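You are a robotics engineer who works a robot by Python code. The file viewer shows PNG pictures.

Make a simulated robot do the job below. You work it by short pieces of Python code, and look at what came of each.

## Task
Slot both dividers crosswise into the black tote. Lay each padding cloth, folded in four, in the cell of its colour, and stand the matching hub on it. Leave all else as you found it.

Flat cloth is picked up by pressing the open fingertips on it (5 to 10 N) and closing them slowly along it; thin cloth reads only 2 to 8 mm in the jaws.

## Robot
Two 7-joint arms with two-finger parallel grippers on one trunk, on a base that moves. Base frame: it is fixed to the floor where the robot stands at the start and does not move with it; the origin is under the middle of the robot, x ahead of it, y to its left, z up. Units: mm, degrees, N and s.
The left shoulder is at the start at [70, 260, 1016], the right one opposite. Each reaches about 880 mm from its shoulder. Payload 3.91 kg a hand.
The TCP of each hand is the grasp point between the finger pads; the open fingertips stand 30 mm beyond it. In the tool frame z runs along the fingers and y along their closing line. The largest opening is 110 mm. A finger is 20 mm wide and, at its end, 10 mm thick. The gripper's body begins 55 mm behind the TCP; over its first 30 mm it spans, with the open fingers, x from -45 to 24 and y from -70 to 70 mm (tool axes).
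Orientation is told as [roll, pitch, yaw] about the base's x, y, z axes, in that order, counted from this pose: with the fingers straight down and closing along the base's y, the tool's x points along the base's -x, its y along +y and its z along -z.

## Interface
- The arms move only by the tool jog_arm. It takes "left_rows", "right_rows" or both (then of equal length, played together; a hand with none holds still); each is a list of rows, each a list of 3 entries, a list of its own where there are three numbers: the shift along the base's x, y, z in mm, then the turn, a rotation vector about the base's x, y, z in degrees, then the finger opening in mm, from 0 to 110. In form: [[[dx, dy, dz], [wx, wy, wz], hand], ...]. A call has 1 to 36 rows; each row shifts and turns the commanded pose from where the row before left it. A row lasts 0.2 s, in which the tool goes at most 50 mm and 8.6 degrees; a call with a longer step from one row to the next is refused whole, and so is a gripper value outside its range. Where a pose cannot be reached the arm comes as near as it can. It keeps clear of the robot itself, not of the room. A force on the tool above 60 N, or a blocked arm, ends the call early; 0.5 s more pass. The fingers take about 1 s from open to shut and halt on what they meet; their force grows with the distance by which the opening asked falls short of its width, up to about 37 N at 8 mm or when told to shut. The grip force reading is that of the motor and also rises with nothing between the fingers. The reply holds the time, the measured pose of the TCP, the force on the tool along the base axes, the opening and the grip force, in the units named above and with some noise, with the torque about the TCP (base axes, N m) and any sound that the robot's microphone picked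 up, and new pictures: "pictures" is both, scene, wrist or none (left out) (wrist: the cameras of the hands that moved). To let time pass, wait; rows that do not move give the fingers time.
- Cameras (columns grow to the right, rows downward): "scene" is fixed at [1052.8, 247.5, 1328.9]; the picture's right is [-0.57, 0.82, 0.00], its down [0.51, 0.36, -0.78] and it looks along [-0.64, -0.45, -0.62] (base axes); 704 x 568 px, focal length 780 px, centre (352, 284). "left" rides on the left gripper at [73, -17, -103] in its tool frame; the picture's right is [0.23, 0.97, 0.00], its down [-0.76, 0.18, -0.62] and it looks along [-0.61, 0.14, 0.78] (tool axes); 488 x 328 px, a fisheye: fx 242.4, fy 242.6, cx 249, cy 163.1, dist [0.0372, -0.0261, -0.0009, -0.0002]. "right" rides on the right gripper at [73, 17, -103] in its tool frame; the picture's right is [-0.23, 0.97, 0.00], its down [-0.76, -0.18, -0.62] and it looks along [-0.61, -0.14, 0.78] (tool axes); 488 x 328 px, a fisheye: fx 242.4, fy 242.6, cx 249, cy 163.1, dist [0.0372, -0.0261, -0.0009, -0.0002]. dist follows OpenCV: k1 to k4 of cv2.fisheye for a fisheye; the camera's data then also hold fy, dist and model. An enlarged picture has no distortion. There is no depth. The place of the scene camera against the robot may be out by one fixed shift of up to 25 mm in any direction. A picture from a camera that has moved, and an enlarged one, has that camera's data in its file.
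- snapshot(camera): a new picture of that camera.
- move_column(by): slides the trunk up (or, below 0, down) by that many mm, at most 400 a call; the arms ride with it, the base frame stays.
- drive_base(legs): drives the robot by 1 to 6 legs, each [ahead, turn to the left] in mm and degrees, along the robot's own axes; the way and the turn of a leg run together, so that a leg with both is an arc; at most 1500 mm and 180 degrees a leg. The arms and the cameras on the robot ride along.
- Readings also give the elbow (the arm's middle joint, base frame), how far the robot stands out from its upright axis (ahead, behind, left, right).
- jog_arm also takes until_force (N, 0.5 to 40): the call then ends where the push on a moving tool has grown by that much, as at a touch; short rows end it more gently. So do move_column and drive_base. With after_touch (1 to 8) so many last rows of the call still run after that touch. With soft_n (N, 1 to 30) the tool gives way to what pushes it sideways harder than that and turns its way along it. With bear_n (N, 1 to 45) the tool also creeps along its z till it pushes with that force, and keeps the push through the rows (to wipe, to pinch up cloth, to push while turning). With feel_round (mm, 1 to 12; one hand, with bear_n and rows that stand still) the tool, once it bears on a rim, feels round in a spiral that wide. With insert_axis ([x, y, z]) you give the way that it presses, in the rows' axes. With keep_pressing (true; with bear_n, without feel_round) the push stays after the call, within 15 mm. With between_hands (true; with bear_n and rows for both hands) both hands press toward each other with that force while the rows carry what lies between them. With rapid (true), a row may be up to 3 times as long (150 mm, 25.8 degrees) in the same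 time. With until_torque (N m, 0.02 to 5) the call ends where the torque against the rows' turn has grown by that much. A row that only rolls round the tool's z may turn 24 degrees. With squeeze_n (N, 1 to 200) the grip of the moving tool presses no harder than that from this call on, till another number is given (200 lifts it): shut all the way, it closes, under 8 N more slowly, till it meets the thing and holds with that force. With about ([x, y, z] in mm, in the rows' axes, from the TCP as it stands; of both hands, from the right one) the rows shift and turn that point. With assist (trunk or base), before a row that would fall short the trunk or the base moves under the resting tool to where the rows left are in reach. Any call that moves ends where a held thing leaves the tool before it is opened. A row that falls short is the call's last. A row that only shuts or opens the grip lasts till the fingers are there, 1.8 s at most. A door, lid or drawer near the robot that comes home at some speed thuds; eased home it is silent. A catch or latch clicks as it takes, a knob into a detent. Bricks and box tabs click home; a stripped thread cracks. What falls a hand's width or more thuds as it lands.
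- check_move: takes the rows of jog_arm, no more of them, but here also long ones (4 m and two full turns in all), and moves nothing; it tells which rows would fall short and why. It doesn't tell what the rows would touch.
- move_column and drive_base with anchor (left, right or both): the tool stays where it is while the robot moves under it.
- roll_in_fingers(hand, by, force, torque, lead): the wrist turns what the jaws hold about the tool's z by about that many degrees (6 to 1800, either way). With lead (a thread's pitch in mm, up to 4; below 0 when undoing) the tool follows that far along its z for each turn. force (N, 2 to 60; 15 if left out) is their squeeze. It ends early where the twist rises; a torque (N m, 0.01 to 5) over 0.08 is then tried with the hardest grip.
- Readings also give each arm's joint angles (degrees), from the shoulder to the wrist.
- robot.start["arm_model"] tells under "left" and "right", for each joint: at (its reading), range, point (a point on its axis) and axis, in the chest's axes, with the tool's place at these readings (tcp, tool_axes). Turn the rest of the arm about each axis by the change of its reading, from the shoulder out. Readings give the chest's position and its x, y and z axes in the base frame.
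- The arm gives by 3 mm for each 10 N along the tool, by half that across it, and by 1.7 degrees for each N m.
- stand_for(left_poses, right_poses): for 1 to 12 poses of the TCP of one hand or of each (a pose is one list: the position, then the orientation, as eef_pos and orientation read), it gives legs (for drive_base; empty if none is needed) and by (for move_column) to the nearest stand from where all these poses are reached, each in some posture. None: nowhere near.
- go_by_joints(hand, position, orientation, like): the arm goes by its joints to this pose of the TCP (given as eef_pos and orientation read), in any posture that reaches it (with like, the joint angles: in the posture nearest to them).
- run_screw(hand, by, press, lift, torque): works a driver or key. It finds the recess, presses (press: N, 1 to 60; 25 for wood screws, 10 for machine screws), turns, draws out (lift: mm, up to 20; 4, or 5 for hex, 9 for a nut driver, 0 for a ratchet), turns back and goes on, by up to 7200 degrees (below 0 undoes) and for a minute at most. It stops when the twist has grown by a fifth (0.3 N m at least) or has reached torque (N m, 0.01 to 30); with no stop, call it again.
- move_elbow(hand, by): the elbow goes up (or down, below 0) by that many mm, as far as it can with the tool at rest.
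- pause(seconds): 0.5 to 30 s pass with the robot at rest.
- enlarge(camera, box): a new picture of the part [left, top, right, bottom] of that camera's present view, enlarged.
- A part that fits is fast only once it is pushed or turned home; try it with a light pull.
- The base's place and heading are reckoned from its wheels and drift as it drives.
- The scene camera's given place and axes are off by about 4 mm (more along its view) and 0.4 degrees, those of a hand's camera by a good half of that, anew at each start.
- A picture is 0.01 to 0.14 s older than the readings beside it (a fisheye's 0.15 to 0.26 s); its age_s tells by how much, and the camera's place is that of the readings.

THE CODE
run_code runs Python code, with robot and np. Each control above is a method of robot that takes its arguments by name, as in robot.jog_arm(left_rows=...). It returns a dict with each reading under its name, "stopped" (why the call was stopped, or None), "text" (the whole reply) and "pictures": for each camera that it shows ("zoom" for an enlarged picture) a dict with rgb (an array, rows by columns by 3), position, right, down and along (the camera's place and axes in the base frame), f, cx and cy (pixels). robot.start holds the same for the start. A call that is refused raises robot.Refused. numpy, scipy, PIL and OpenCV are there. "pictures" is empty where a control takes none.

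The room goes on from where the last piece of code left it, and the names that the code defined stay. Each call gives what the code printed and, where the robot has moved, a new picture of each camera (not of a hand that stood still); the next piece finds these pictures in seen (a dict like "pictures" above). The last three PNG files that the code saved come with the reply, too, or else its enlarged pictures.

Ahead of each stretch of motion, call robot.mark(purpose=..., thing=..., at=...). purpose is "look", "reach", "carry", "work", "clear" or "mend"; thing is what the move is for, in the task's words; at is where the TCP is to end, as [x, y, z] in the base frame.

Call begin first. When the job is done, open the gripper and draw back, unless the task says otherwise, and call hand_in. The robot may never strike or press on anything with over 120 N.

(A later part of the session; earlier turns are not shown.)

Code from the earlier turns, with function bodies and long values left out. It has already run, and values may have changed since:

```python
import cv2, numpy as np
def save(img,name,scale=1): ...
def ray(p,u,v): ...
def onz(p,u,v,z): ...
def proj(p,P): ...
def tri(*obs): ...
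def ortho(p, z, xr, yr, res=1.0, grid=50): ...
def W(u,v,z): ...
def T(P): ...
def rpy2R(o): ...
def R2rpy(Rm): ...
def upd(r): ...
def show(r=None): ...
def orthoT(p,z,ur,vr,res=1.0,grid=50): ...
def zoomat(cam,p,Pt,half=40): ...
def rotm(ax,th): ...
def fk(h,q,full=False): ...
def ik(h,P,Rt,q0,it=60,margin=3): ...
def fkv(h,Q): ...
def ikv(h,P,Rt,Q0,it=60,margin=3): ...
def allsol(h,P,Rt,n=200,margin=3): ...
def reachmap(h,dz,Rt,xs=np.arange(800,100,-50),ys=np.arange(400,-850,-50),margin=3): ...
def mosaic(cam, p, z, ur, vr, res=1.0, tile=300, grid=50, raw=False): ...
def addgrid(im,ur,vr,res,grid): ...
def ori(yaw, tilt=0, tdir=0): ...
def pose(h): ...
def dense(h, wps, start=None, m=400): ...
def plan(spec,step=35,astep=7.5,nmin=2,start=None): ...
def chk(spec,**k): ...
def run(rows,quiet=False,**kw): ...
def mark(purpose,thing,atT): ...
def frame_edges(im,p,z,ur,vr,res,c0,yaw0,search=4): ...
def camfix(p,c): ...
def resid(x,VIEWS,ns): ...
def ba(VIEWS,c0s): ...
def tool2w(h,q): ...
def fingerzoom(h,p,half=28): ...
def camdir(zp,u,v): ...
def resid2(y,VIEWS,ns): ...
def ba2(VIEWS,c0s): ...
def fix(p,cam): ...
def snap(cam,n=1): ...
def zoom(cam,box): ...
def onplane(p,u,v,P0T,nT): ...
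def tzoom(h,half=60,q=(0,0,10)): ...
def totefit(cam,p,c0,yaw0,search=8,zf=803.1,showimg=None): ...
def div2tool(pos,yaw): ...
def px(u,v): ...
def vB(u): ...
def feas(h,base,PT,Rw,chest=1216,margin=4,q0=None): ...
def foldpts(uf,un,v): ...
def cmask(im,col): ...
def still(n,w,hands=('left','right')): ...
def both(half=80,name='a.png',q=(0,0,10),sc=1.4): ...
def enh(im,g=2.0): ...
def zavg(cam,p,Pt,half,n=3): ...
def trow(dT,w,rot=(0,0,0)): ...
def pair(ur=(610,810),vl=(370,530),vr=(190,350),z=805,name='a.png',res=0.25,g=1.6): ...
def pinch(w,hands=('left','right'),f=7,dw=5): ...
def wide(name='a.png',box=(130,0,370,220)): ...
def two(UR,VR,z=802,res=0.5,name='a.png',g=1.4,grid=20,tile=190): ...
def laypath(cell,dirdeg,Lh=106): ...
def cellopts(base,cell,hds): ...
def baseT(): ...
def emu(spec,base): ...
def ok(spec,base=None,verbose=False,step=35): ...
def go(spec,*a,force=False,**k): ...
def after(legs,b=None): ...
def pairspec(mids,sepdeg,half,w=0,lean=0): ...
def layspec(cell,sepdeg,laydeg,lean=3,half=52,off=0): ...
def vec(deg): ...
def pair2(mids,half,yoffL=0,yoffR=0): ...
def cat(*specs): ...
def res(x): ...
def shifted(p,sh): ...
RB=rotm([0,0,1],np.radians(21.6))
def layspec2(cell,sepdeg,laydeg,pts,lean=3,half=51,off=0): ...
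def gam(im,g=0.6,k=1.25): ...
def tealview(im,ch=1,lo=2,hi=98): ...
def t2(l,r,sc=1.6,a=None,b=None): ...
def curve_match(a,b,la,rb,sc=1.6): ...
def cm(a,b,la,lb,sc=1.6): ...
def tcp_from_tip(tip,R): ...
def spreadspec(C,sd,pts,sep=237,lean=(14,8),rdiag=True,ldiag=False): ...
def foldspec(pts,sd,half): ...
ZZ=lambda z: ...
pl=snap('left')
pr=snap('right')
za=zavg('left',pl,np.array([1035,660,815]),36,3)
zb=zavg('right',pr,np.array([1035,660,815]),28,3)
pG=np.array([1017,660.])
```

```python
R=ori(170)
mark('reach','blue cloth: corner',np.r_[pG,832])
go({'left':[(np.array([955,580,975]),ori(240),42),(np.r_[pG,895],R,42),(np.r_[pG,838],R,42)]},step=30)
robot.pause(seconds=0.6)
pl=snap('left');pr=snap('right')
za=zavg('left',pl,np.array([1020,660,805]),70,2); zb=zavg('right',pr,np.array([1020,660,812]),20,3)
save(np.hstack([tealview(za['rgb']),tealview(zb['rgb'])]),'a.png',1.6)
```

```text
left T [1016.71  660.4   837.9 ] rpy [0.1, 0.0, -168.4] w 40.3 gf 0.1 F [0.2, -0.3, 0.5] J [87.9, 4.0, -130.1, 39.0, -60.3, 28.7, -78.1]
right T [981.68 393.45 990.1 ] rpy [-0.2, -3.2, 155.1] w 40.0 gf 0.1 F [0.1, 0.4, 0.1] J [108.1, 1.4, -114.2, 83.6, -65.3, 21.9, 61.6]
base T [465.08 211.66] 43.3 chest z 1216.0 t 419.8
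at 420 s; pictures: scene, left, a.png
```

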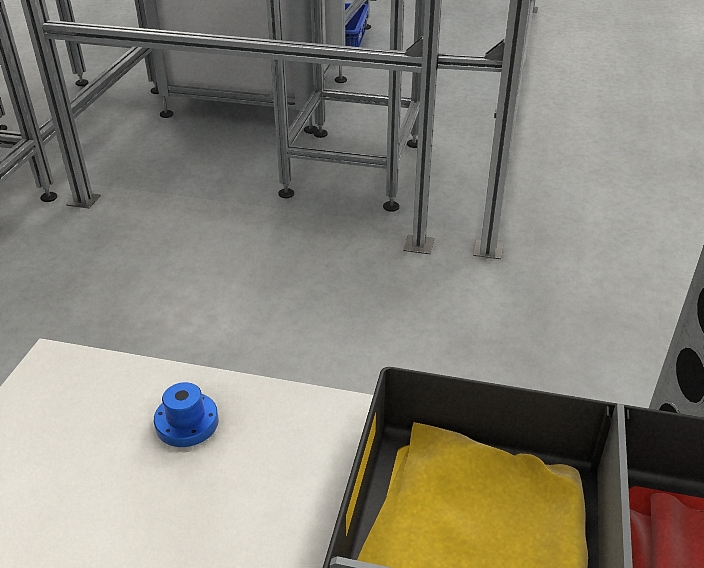

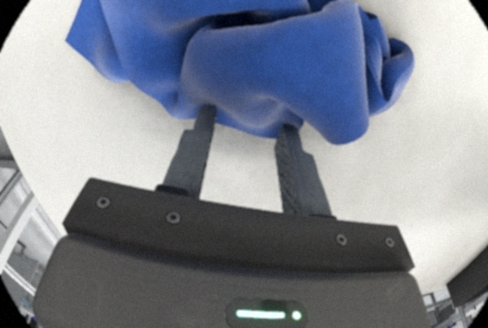

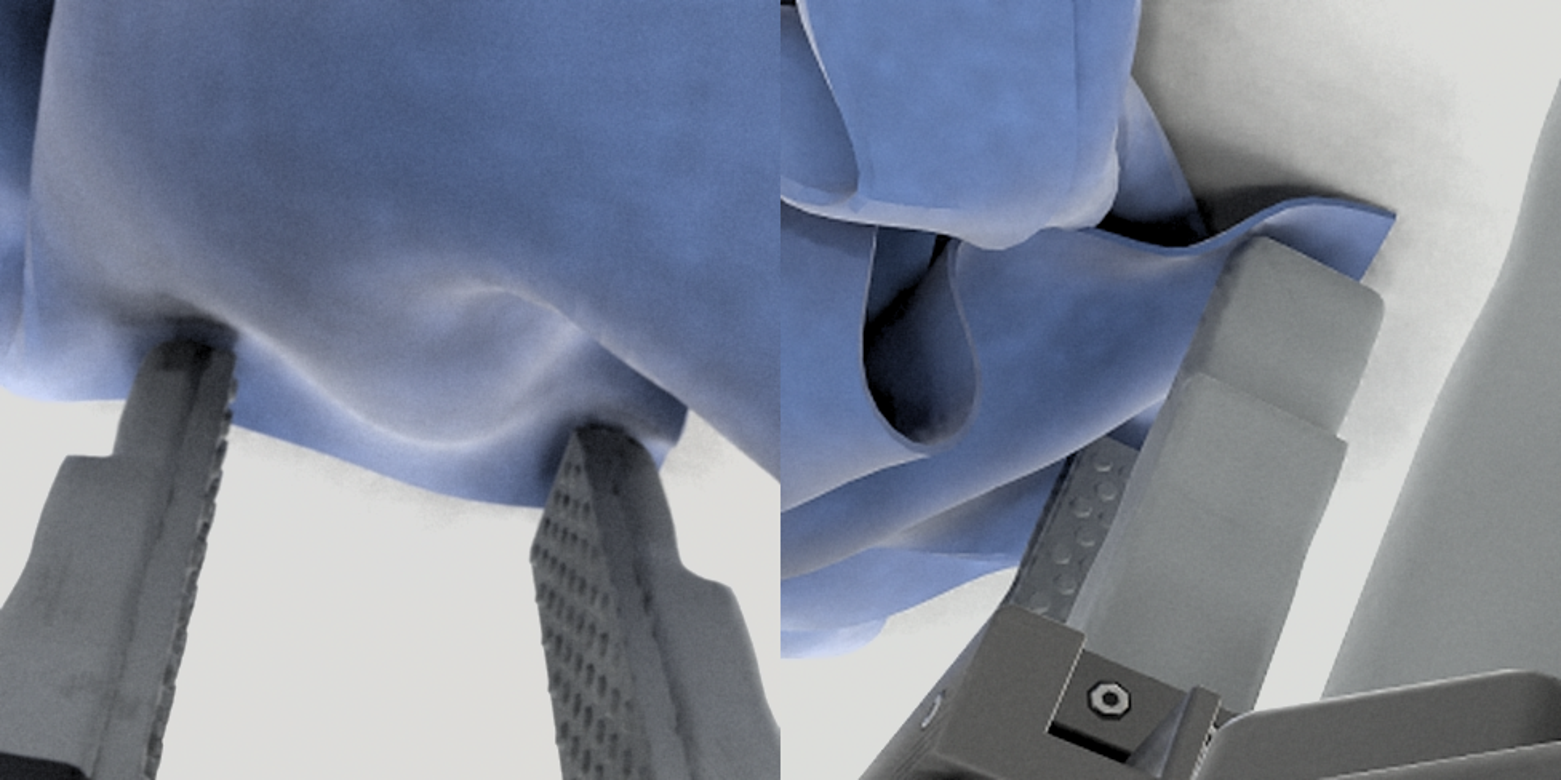

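```python
mark('work','blue cloth: pinch the corner',np.r_[pG,832])
r=run(still(0,[41]*4+[36,31,26,21,16,11,6,0,0,0],('left',)),bear_n=7)
robot.pause(seconds=0.5)
pl=snap('left');pr=snap('right')
za=zavg('left',pl,np.array([1020,660,805]),55,2); zb=zavg('right',pr,np.array([1020,660,812]),20,3)
save(np.hstack([tealview(za['rgb']),tealview(zb['rgb'])]),'a.png',1.6)
```

```text
left T [1016.97  659.97  831.7 ] rpy [0.0, 0.0, -168.6] w 3.1 gf 36.9 F [0.7, 0.7, 5.8] J [87.0, 3.2, -131.0, 37.2, -59.6, 29.4, -78.5]
right T [980.86 393.02 990.7 ] rpy [-0.2, -3.2, 155.1] w 40.0 gf 0.1 F [0.0, 0.0, 0.1] J [108.1, 1.4, -114.2, 83.6, -65.3, 21.9, 61.5]
base T [465.08 211.66] 43.3 chest z 1216.0 t 425.0
at 426 s; pictures: scene, left, a.png
```

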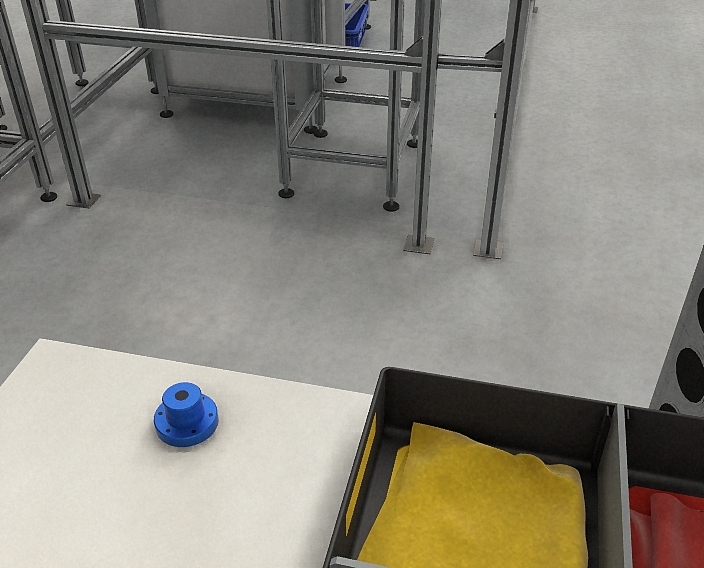

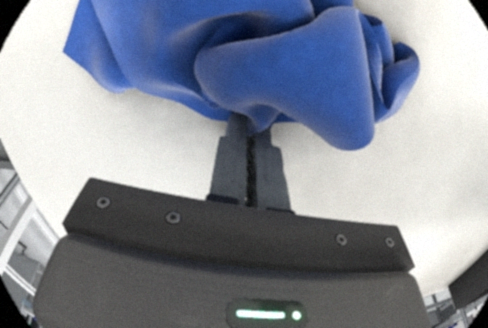

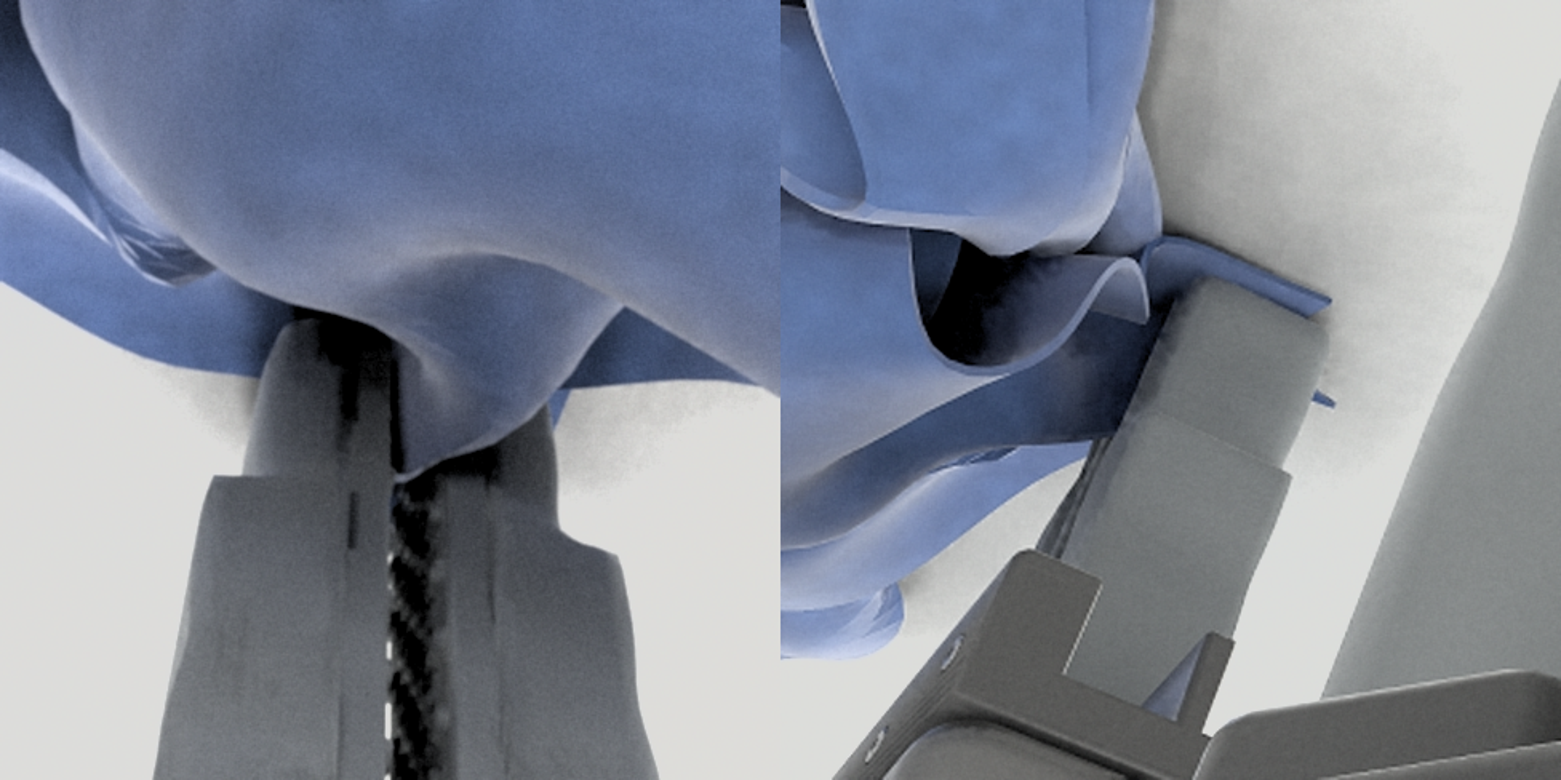

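```python
spec={'left':[(np.array([1012,650,900]),ori(168),0),(np.array([1012,600,1060]),ori(150,6,20),0),(np.array([1015,548,1230]),ori(130,15,20),0)],
      'right':[(np.array([965,395,985]),ori(160,8,56),36),(np.array([945,405,980]),ori(200,30,56),34),(np.array([935,420,978]),ori(236,50,56),32)]}
assert ok(spec,verbose=True)
mark('work','blue cloth: spread it out',[1015,548,1230])
go(spec,step=28)
robot.pause(seconds=2)
pl=snap('left');pr=snap('right')
za=zavg('left',pl,np.array([1020,548,980]),65,1); zb=zavg('right',pr,np.array([1015,548,920]),85,1)
save(np.hstack([tealview(za['rgb']),tealview(zb['rgb'])]),'a.png',1.6)
```

```text
left T [1014.93  548.61 1226.8 ] rpy [-14.2, 4.8, 150.9] w 3.1 gf 36.7 F [0.7, -0.3, 0.4] J [132.3, 2.8, -123.1, 68.1, -70.6, 36.9, -97.9]
right T [935.94 420.27 977.9 ] rpy [-0.3, 49.9, -102.7] w 34.1 gf 0.0 F [0.0, 0.0, 0.1] J [108.3, 4.9, -125.8, 121.0, -35.1, -48.2, -21.6]
base T [465.08 211.66] 43.3 chest z 1216.5 t 429.6
at 432 s; pictures: scene, right, left, a.png
```

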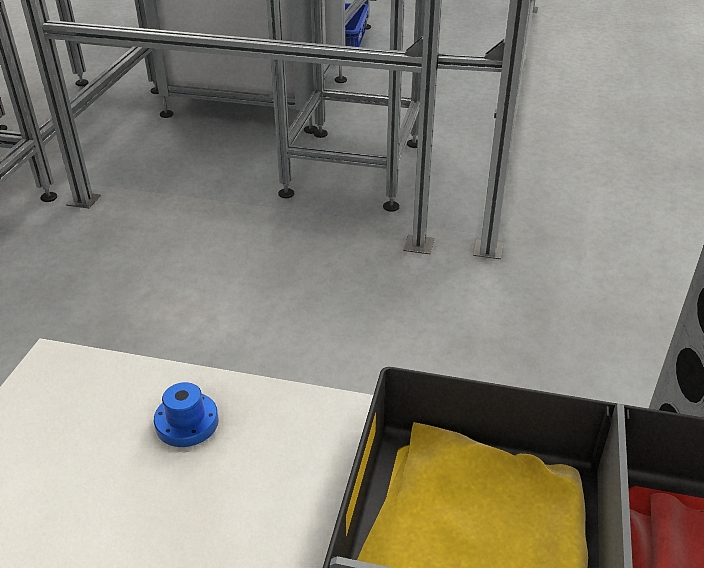

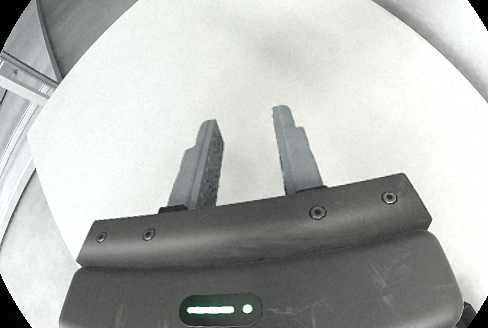

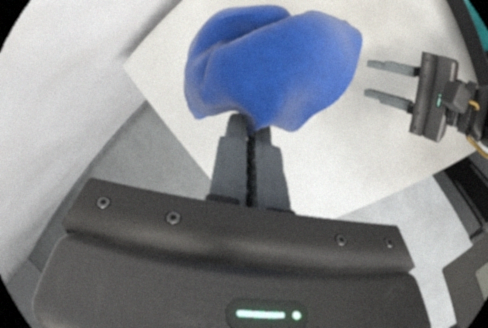

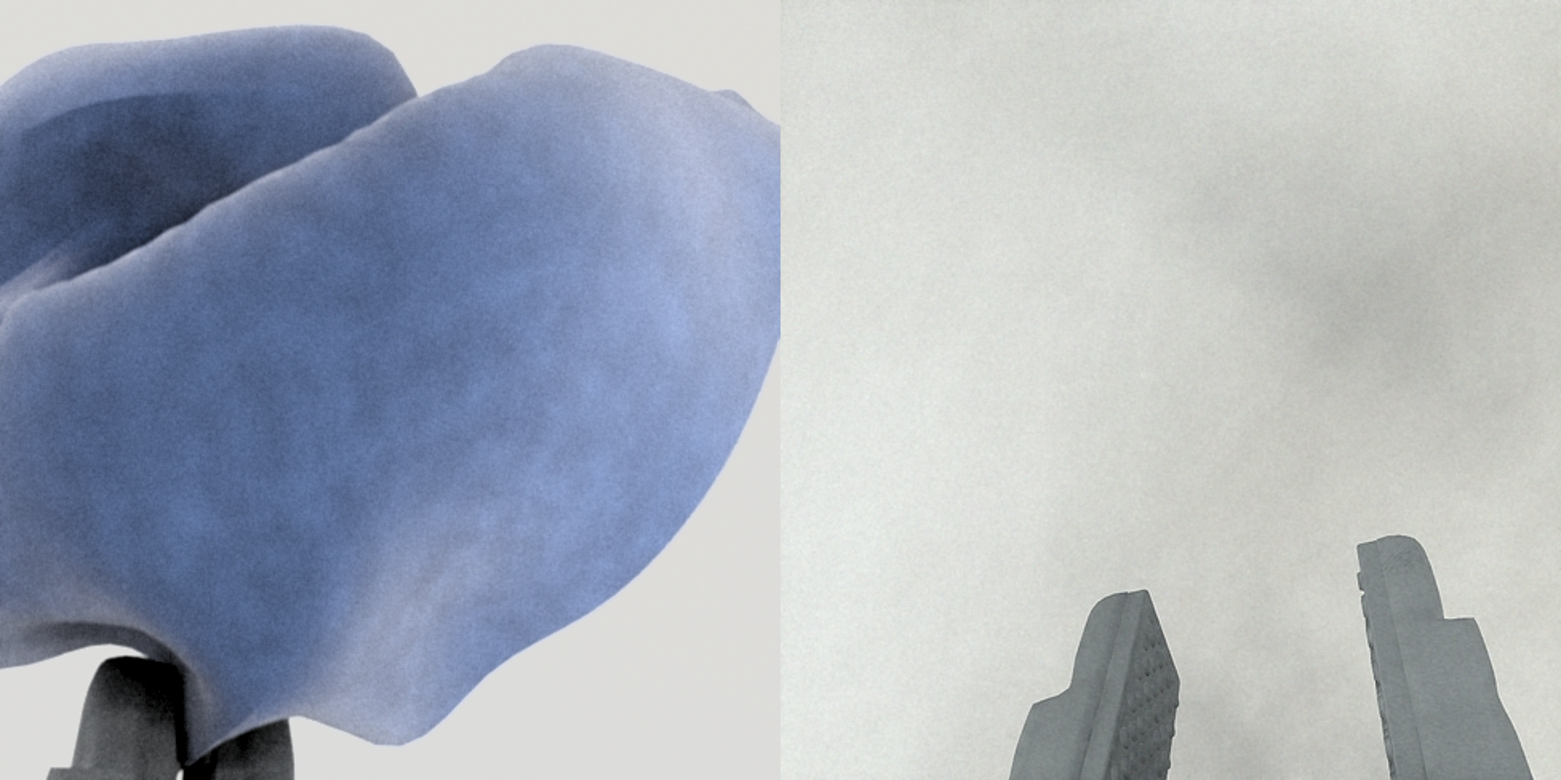

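```python
mark('mend','blue cloth: find a free corner',[1010,540,1095])
go({'left':[(np.array([1005,535,1095]),ori(130,15,20),0)]},step=28)
robot.pause(seconds=1.2)
pl=snap('left');pr=snap('right')
zb=zoom('right',(120,0,380,150)); save(tealview(zb['rgb']),'a.png',2.2)
```

```text
left T [1004.41  534.81 1094.7 ] rpy [-14.0, 5.3, 151.1] w 3.1 gf 37.2 F [0.4, -0.2, 0.3] J [120.8, 8.0, -119.0, 84.6, -64.1, 18.2, -84.6]
right T [935.71 420.25 978.  ] rpy [-0.4, 49.9, -102.8] w 34.1 gf 0.0 F [-0.1, -0.1, 0.0] J [108.3, 4.9, -125.8, 121.0, -35.1, -48.2, -21.6]
base T [465.08 211.66] 43.3 chest z 1216.5 t 433.4
at 435 s; pictures: scene, left, a.png
```

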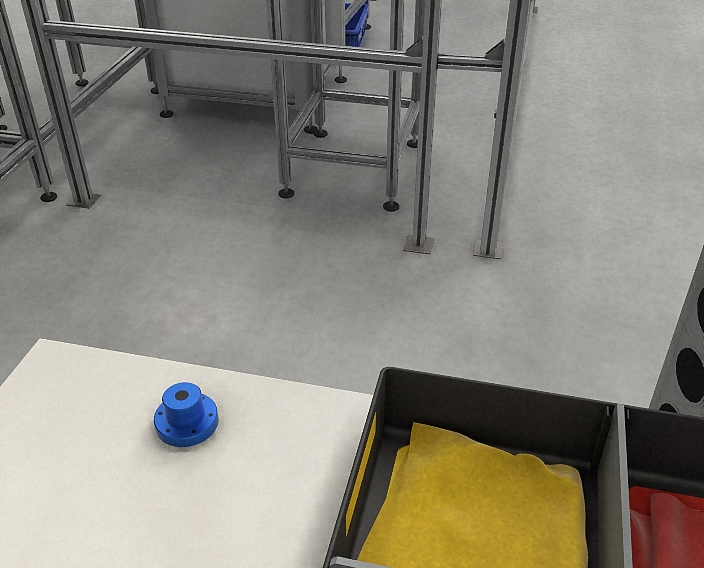

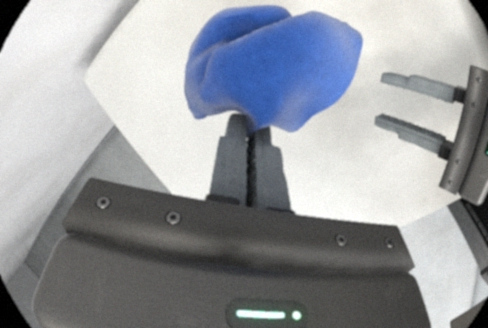

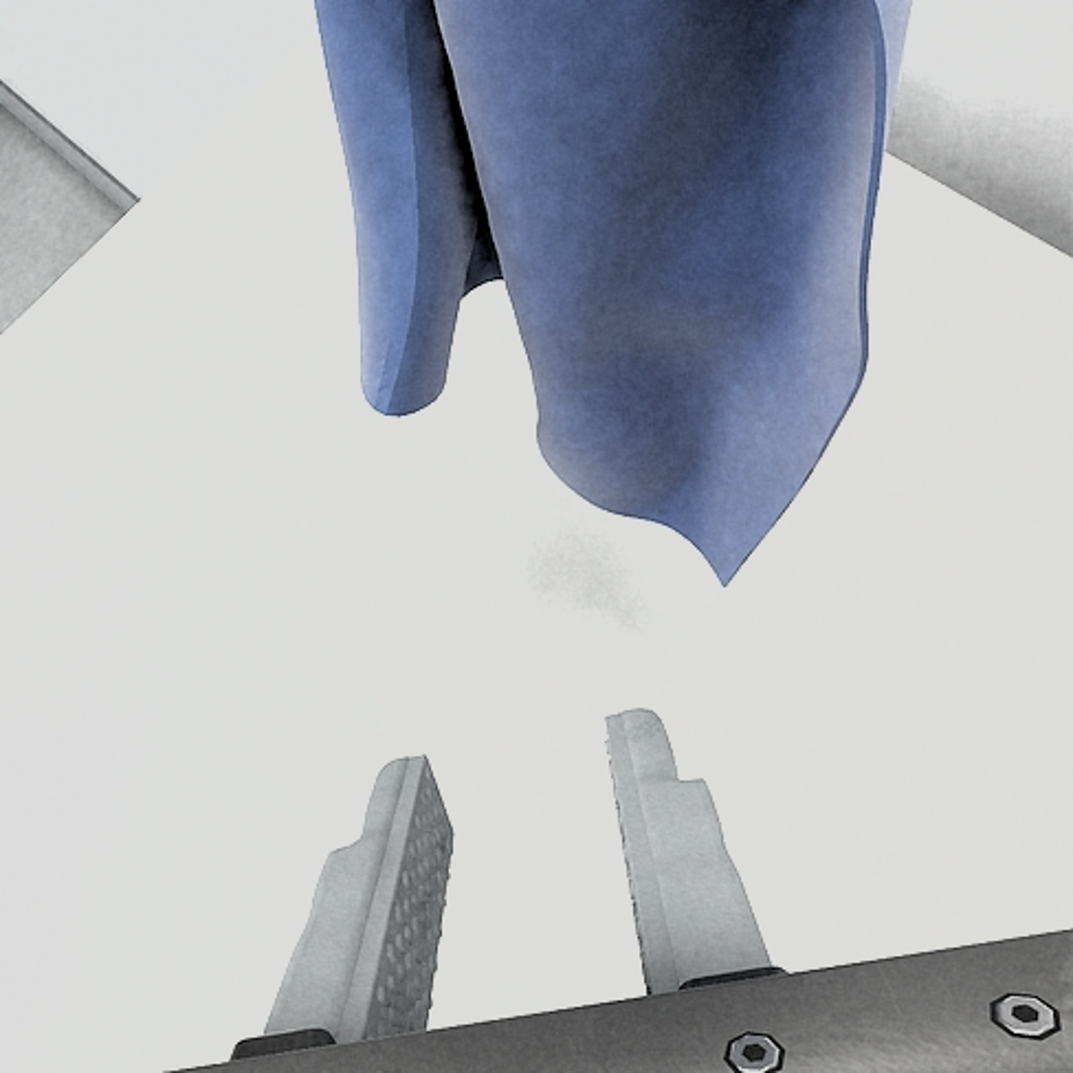

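```python
zb0=zoom('right',(190,0,350,130)); 
for z in (860,880,900,920): print(z,np.round(T(onz(zb,725/2.2,586/2.2,z))))
print(T(zb['position']))
spec={'right':[(np.array([1005,400,965]),ori(262,55,82),32)]}
assert ok(spec,verbose=True)
mark('reach','blue cloth: hanging corner',[1030,500,900])
go(spec,step=25)
robot.pause(seconds=0.8)
zb1=zoom('right',(160,0,320,130))
save(np.hstack([tealview(zb0['rgb']),tealview(zb1['rgb'])]),'a.png',1.6)
```

```text
860 [1054.  478.  860.]
880 [1044.  470.  880.]
900 [1034.  462.  900.]
920 [1024.  455.  920.]
[ 934.41  383.6  1101.35]
left T [1004.24  535.2  1094.  ] rpy [-14.0, 5.3, 151.1] w 3.1 gf 37.1 F [0.0, 0.1, 0.0] J [120.5, 8.0, -119.1, 84.5, -64.0, 18.0, -84.6]
right T [1004.62  400.07  964.8 ] rpy [0.7, 54.9, -75.8] w 34.1 gf 0.0 F [0.0, -0.1, 0.2] J [95.4, 28.4, -121.9, 108.1, -6.0, -16.4, -83.9]
base T [465.04 211.56] 43.3 chest z 1218.4 t 436.2
at 437 s; pictures: scene, right, a.png
```

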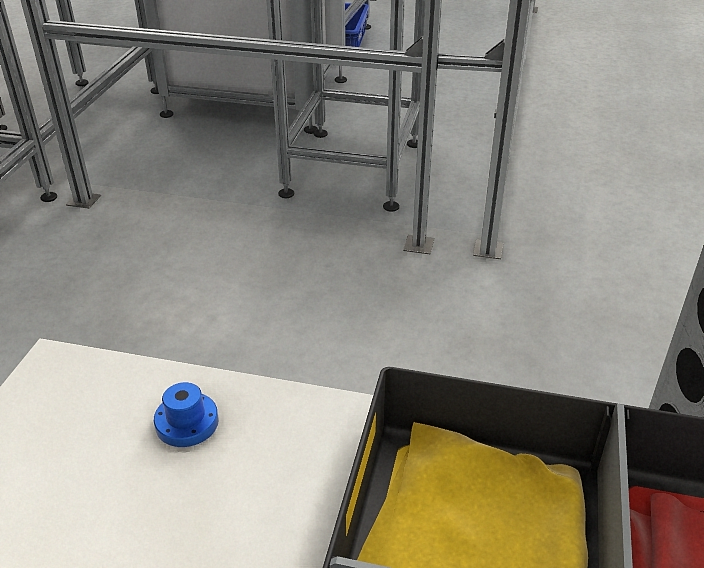

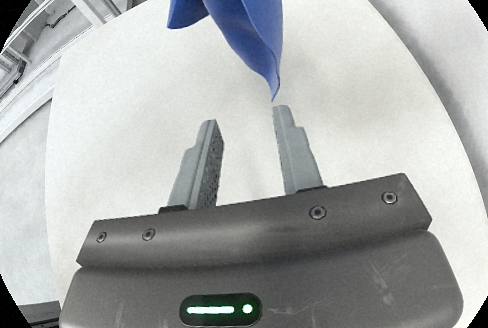

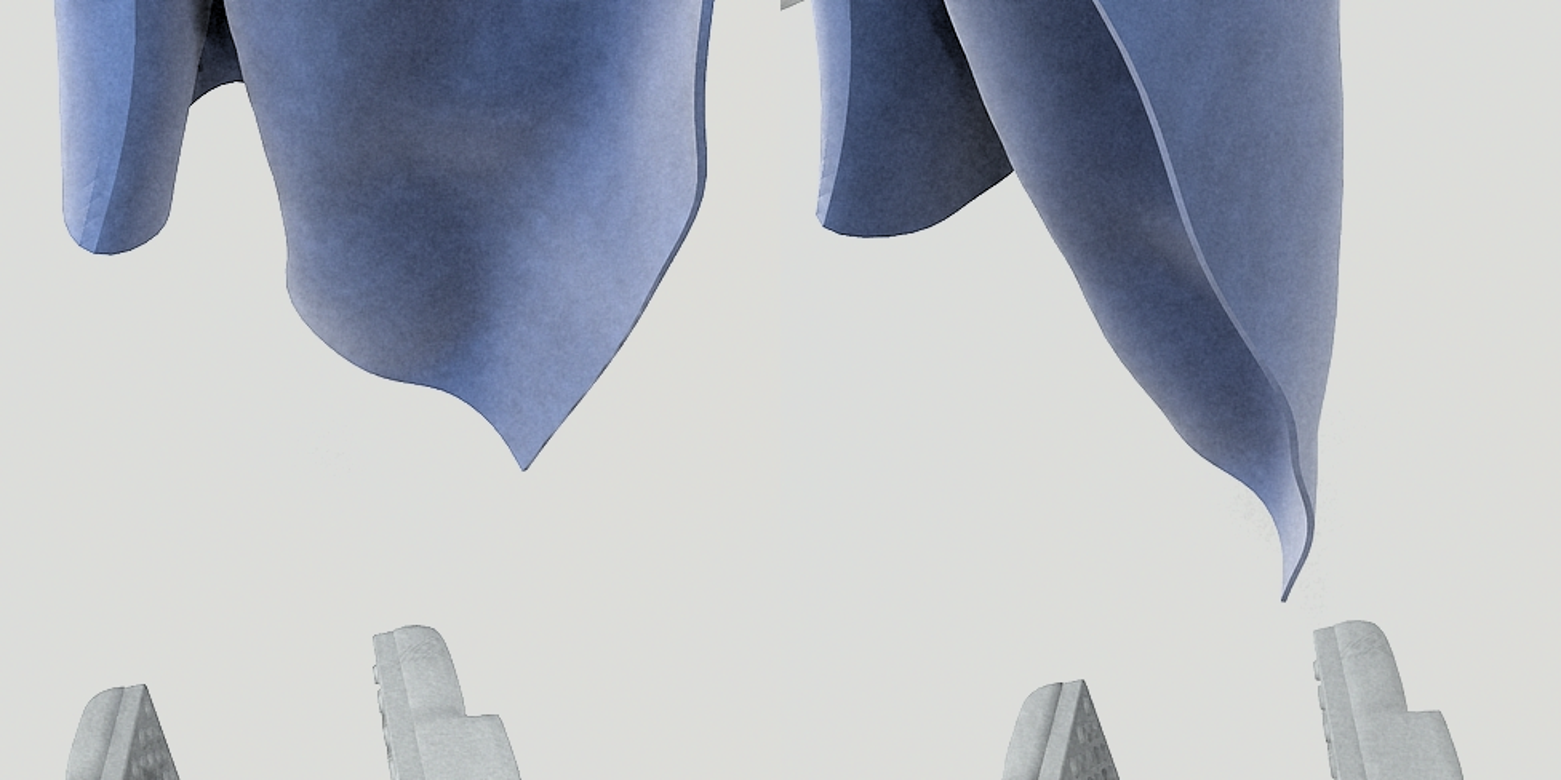

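```python
print('P',t2((524,470),(1284,601),a=zb0,b=zb1))
curve_match(zb0,zb1,[(560,425),(600,372),(640,312),(697,205),(700,100)],[(1284,601),(1308,545),(1308,505),(1295,460),(1288,405),(1250,340),(1205,270),(1170,170),(1140,85),(1097,0)])
curve_match(zb0,zb1,[(508,440),(490,415),(450,390),(400,380),(340,352)],[(1284,601),(1282,550),(1272,515),(1250,487),(1200,455),(1160,405),(1110,335)])
```

```text
P (array([1027.4,  457.8,  914.1]), [array([-0.7, -2.3]), array([-0.2,  2.5])])
(560, 425) [1293.  580.] 0.0 [1029.4  451.9  931.2]
(600, 372) [1308.  544.] 0.1 [1032.4  447.8  946.7]
(640, 312) [1307.  500.] 0.0 [1032.4  443.1  964.3]
(697, 205) [1289.  414.] 0.2 [1030.9  438.   988.2]
(700, 100) [1230.  309.] 0.2 [1026.6  438.9 1005.1]
(508, 440) [1283.  575.] 0.2 [1029.2  463.9  915. ]
(490, 415) [1280.  543.] 0.0 [1030.6  470.6  915.6]
(450, 390) [1262.  502.] 0.1 [1029.9  481.8  914.6]
(400, 380) [1229.  474.] 0.1 [1025.6  492.7  912.7]
(340, 352) [1174.  422.] 0.1 [1017.7  502.1  921.7]
at 437 s; pictures: none, as the robot has not moved
```

```python
Pc=np.array([1027.4,457.8,914.1]); tau,td=72,84
f=np.r_[np.sin(np.radians(tau))*vec(td)[:2],-np.cos(np.radians(tau))]
R=ori(180+td,tau,td); tipP=np.array([1030.3,476,924.]); gr=tipP-30*f; pre=gr-45*f
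print(pre,gr)
spec={'right':[(pre,R,30),(gr,R,30)]}
assert ok(spec,verbose=True)
go(spec,step=14,astep=6)
robot.pause(seconds=0.5)
zb=zoom('right',(170,40,310,180)); save(tealview(zb['rgb']),'a.png',1.6)
```

```text
[1022.84  405.06  947.18] [1027.32  447.62  933.27]
left T [1004.84  535.07 1094.5 ] rpy [-14.0, 5.3, 151.1] w 3.1 gf 36.7 F [0.4, -0.3, 0.3] J [120.9, 7.9, -119.0, 84.4, -64.2, 18.4, -84.8]
right T [1027.74  447.59  933.  ] rpy [-1.0, 72.4, -75.3] w 31.2 gf 0.1 F [0.1, -0.1, 0.1] J [80.4, 25.4, -119.1, 93.2, 16.1, -7.3, -98.3]
base T [465.04 211.56] 43.3 chest z 1215.3 t 440.2
at 441 s; pictures: scene, right, a.png
```

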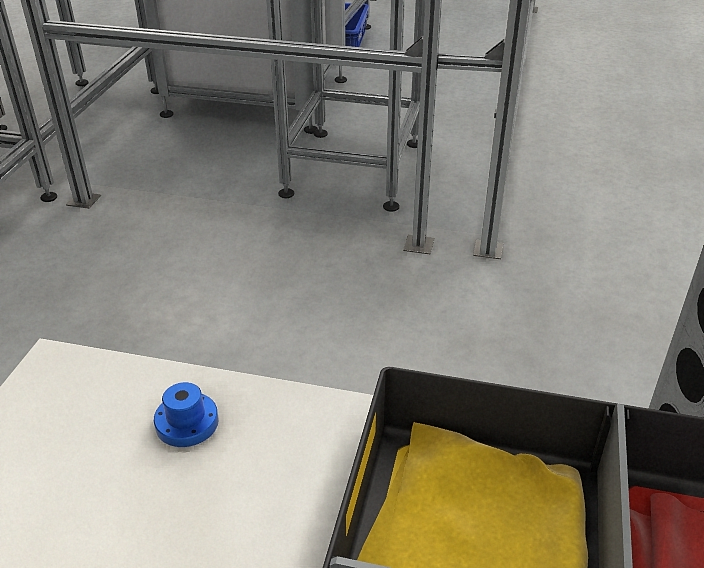

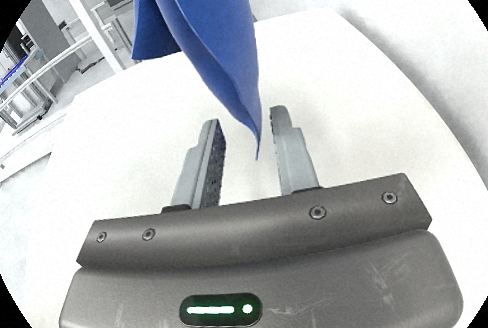

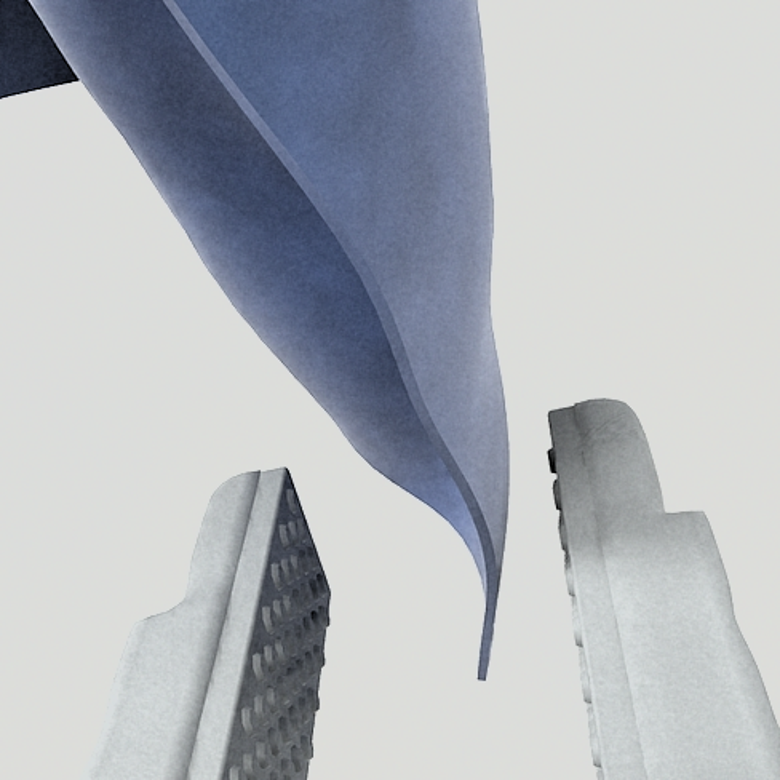

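```python
mark('work','blue cloth: take the hanging corner',gr)
r=run(still(0,[12,0,0],('right',)))
H1={'right':[(np.array([1027,440,960]),ori(264,60,84),0),(np.array([1027,432,1000]),ori(264,45,84),0)],
    'left':[(np.array([995,575,1030]),ori(140,10,20),0),(np.array([985,592,975]),ori(150,5,20),0)]}
H2={'right':[(np.array([1027,425,1020]),ori(264,40,84),0),(np.array([1022,370,1120]),ori(268,18,60),0),(np.array([1015,320,1228]),ori(275,15,0),0)],
    'left':[(np.array([980,600,980]),ori(150,5,20),40),(np.array([930,560,990]),ori(160,25,-20),40),(np.array([900,420,985]),ori(150,50,-30),34)]}
print(ok(cat(H1,H2),verbose=True))
```

```text
left T [1004.89  534.94 1094.3 ] rpy [-14.0, 5.3, 151.1] w 3.1 gf 36.9 F [0.4, -0.4, 0.5] J [120.9, 7.9, -119.0, 84.4, -64.2, 18.4, -84.7]
right T [1028.11  447.45  933.6 ] rpy [-1.0, 72.3, -75.4] w 1.8 gf 36.9 F [0.2, -0.3, 0.2] J [80.5, 25.5, -119.0, 93.2, 16.0, -7.4, -98.2]
base T [465.08 211.66] 43.3 chest z 1215.3 t 442.1
True
at 442 s; pictures: scene, right
```

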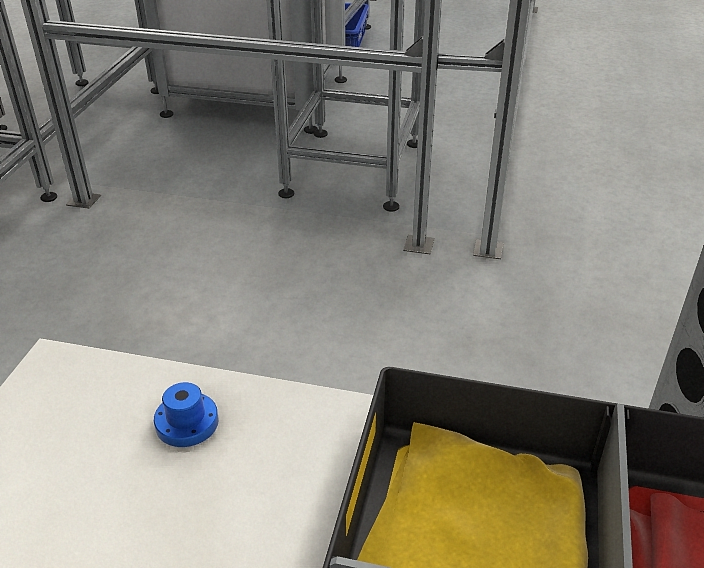

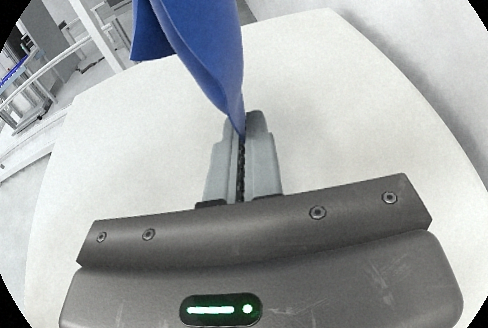

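```python
mark('work','blue cloth: spread it out',[1015,320,1228])
go(H1,step=25,quiet=True)
r=run(still(0,[40,40],('left',)),quiet=True)
go(H2,step=28)
robot.pause(seconds=2)
pl=snap('left');pr=snap('right')
za=zavg('left',pl,np.array([1010,330,920]),80,1); zb=zavg('right',pr,np.array([1020,330,980]),65,1)
save(np.hstack([tealview(za['rgb']),tealview(zb['rgb'])]),'a.png',1.6)
```

```text
left T [899.75 419.87 984.6 ] rpy [0.3, 49.8, 171.4] w 33.0 gf 0.0 F [1.4, 0.0, 0.5] J [93.6, 29.6, -108.6, 128.9, -31.3, -39.0, -63.0]
right T [1014.32  319.44 1228.9 ] rpy [15.0, -1.4, -63.7] w 1.8 gf 36.9 F [0.1, 0.0, -0.1] J [144.4, 3.3, -127.6, 91.7, -61.3, 38.9, -81.1]
base T [465.04 211.56] 43.3 chest z 1215.8 t 448.8
at 452 s; pictures: scene, right, left, a.png
```

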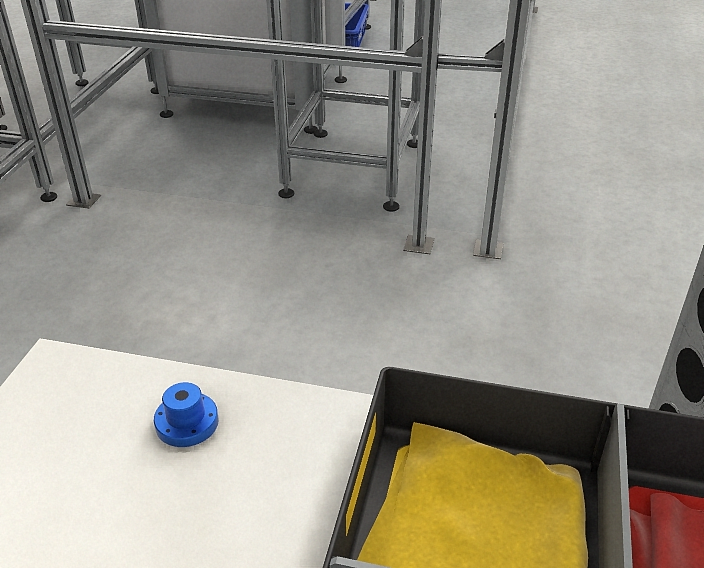

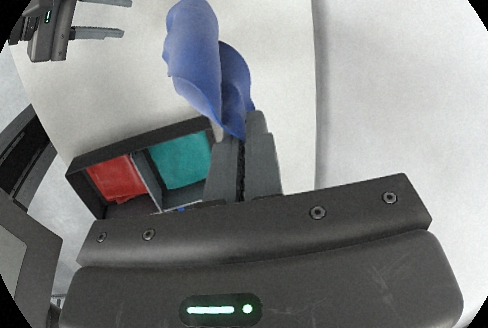

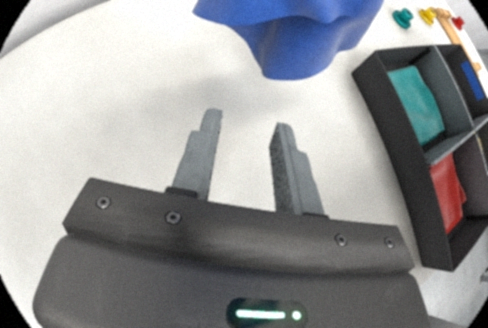

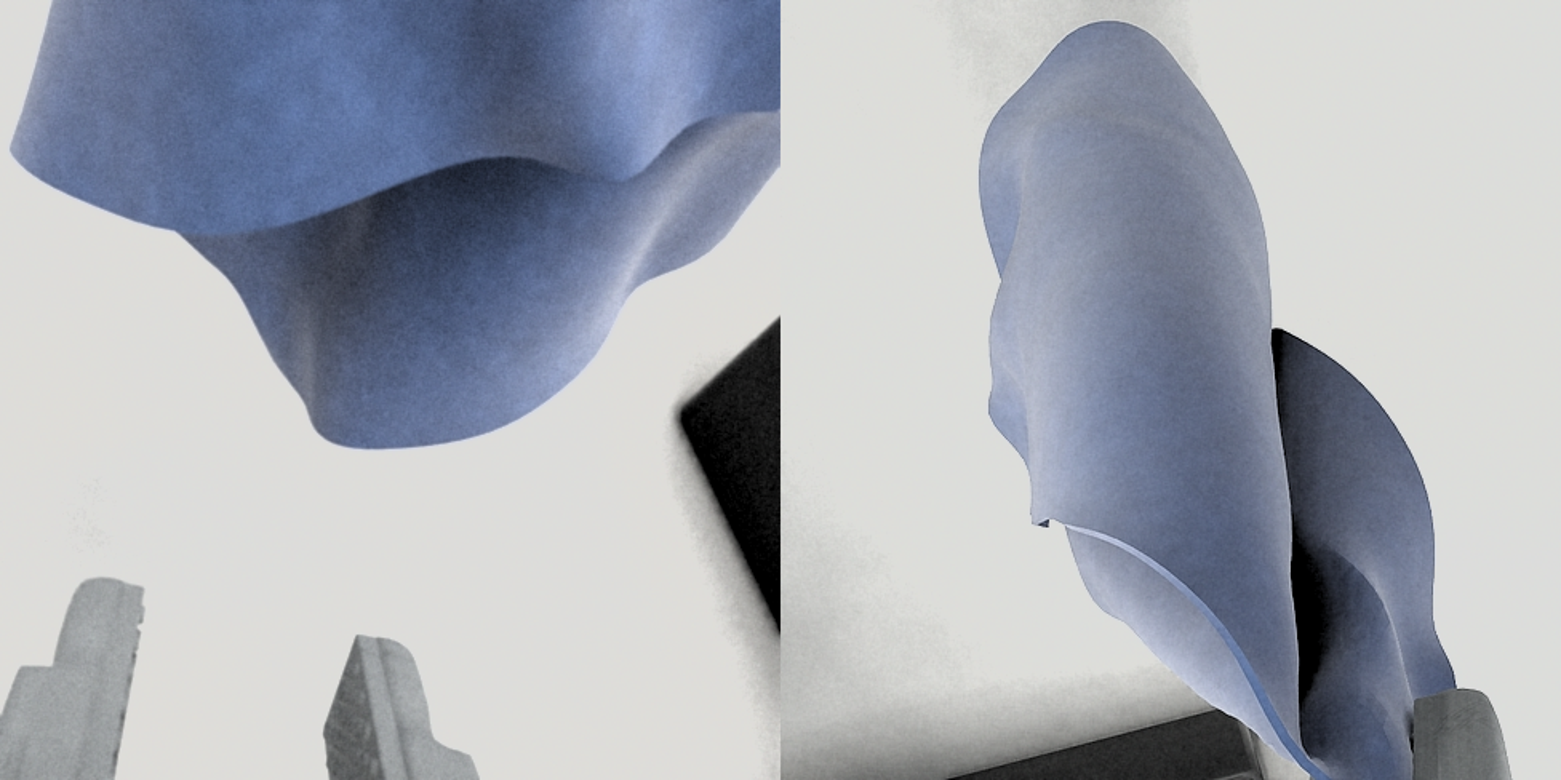

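```python
za=zoom('left',(280,0,420,110)); zb=zoom('right',(150,30,270,150))
save(np.hstack([tealview(za['rgb']),tealview(zb['rgb'])]),'a.png',1.6)
zw=zoom('left',(170,0,400,120)); save(tealview(zw['rgb']),'b.png',2)
print(T(za['position']),T(zb['position']))
```

```text
[ 882.46  449.84 1109.7 ] [ 999.63  395.68 1331.92]
at 454 s; pictures: a.png, b.png
```

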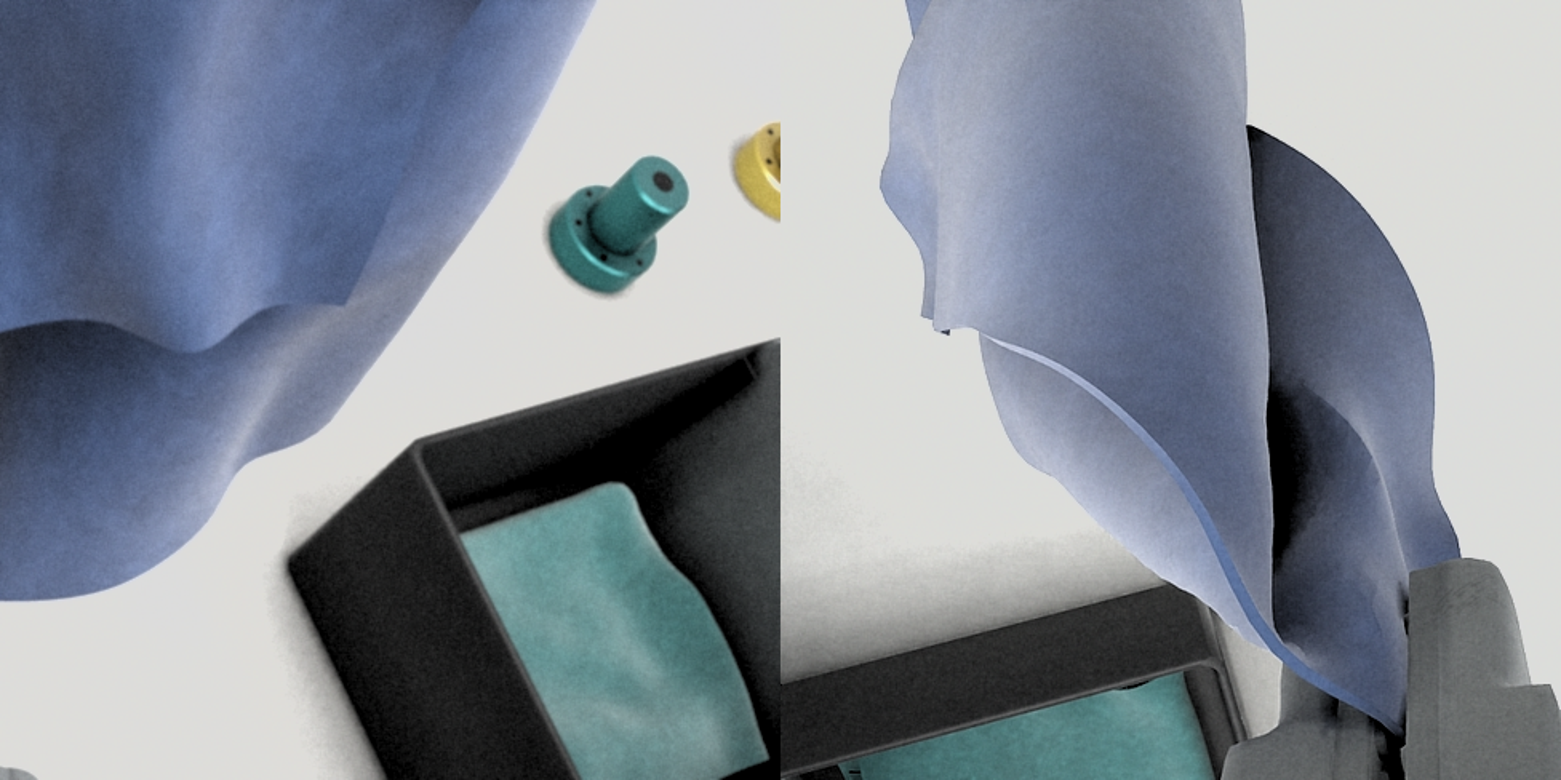

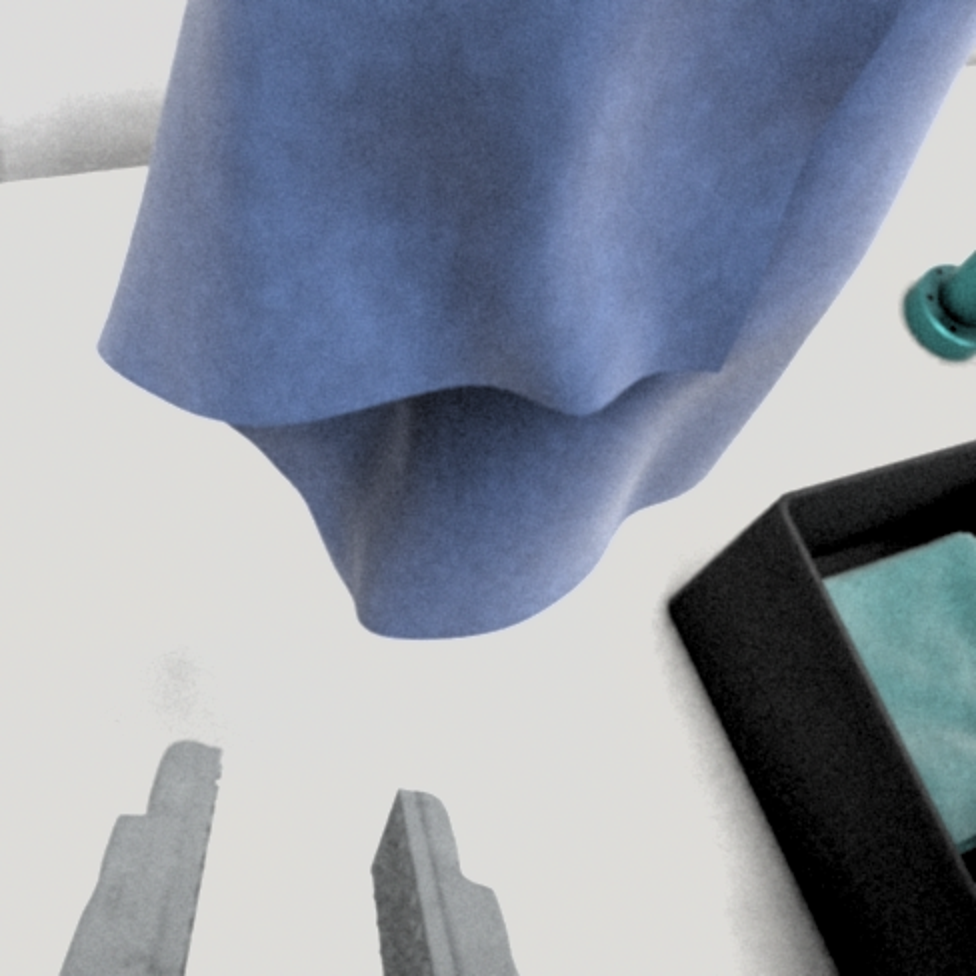

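```python
print(t2((347,304),(922,317)),t2((347,304),(948,334)))
print('bump',t2((195,353),(882,185)))
tipR=pose('right')[0]+30*RB.T@pose('right')[1][:,2]; print(tipR)
for tl in (15,8,0):
    Rr=ori(170,tl,0); print(tl,ok({'right':[(tcp_from_tip(tipR,Rr),Rr,0)]},verbose=True))
```

```text
(array([ 959.2,  320.9, 1009.1]), [array([-2.4, -0.9]), array([-0.8,  1.4])]) (array([ 962.7,  315.2, 1004.6]), [array([-2.6, -1. ]), array([-1. ,  1.6])])
bump (array([ 960.2,  346.5, 1004.4]), [array([-3.1, -1.1]), array([-1. ,  2.2])])
[1022.12  319.37 1199.93]
15 True
8 True
0 True
at 454 s; pictures: scene
```

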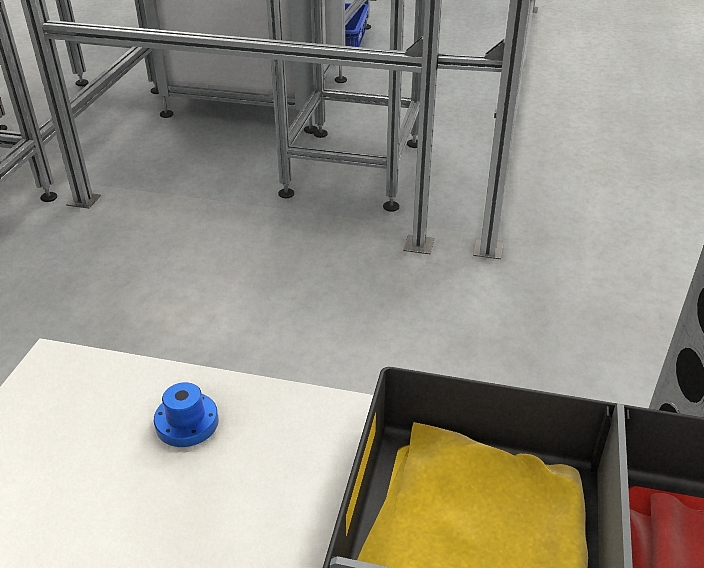

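```python
Rr=ori(170,5,0)
spec={'right':[(tcp_from_tip([1010,310,1200],Rr),Rr,0)],'left':[(np.array([900,420,1040]),ori(160,62,-20),30)]}
assert ok(spec,verbose=True)
mark('reach','blue cloth: neighbouring corner',[1020,372,1020])
go(spec,astep=6)
robot.pause(seconds=2)
pl=snap('left');pr=snap('right')
za=zavg('left',pl,np.array([1020,360,1000]),65,1); zb=zavg('right',pr,np.array([1025,350,1020]),55,1)
save(np.hstack([tealview(za['rgb']),tealview(zb['rgb'])]),'a.png',1.6)
```

```text
left T [ 899.47  419.98 1039.7 ] rpy [-0.2, 62.2, -178.4] w 29.9 gf 0.1 F [1.4, 0.2, 0.5] J [94.9, 29.0, -106.3, 136.6, -31.2, -58.4, -53.9]
right T [1007.19  309.57 1230.8 ] rpy [-1.1, 4.7, -168.5] w 1.8 gf 36.8 F [0.0, 0.0, -0.2] J [139.1, 6.7, -120.8, 85.2, -72.3, 45.4, 14.4]
base T [465.04 211.56] 43.3 chest z 1215.4 t 458.7
at 462 s; pictures: scene, right, left, a.png
```

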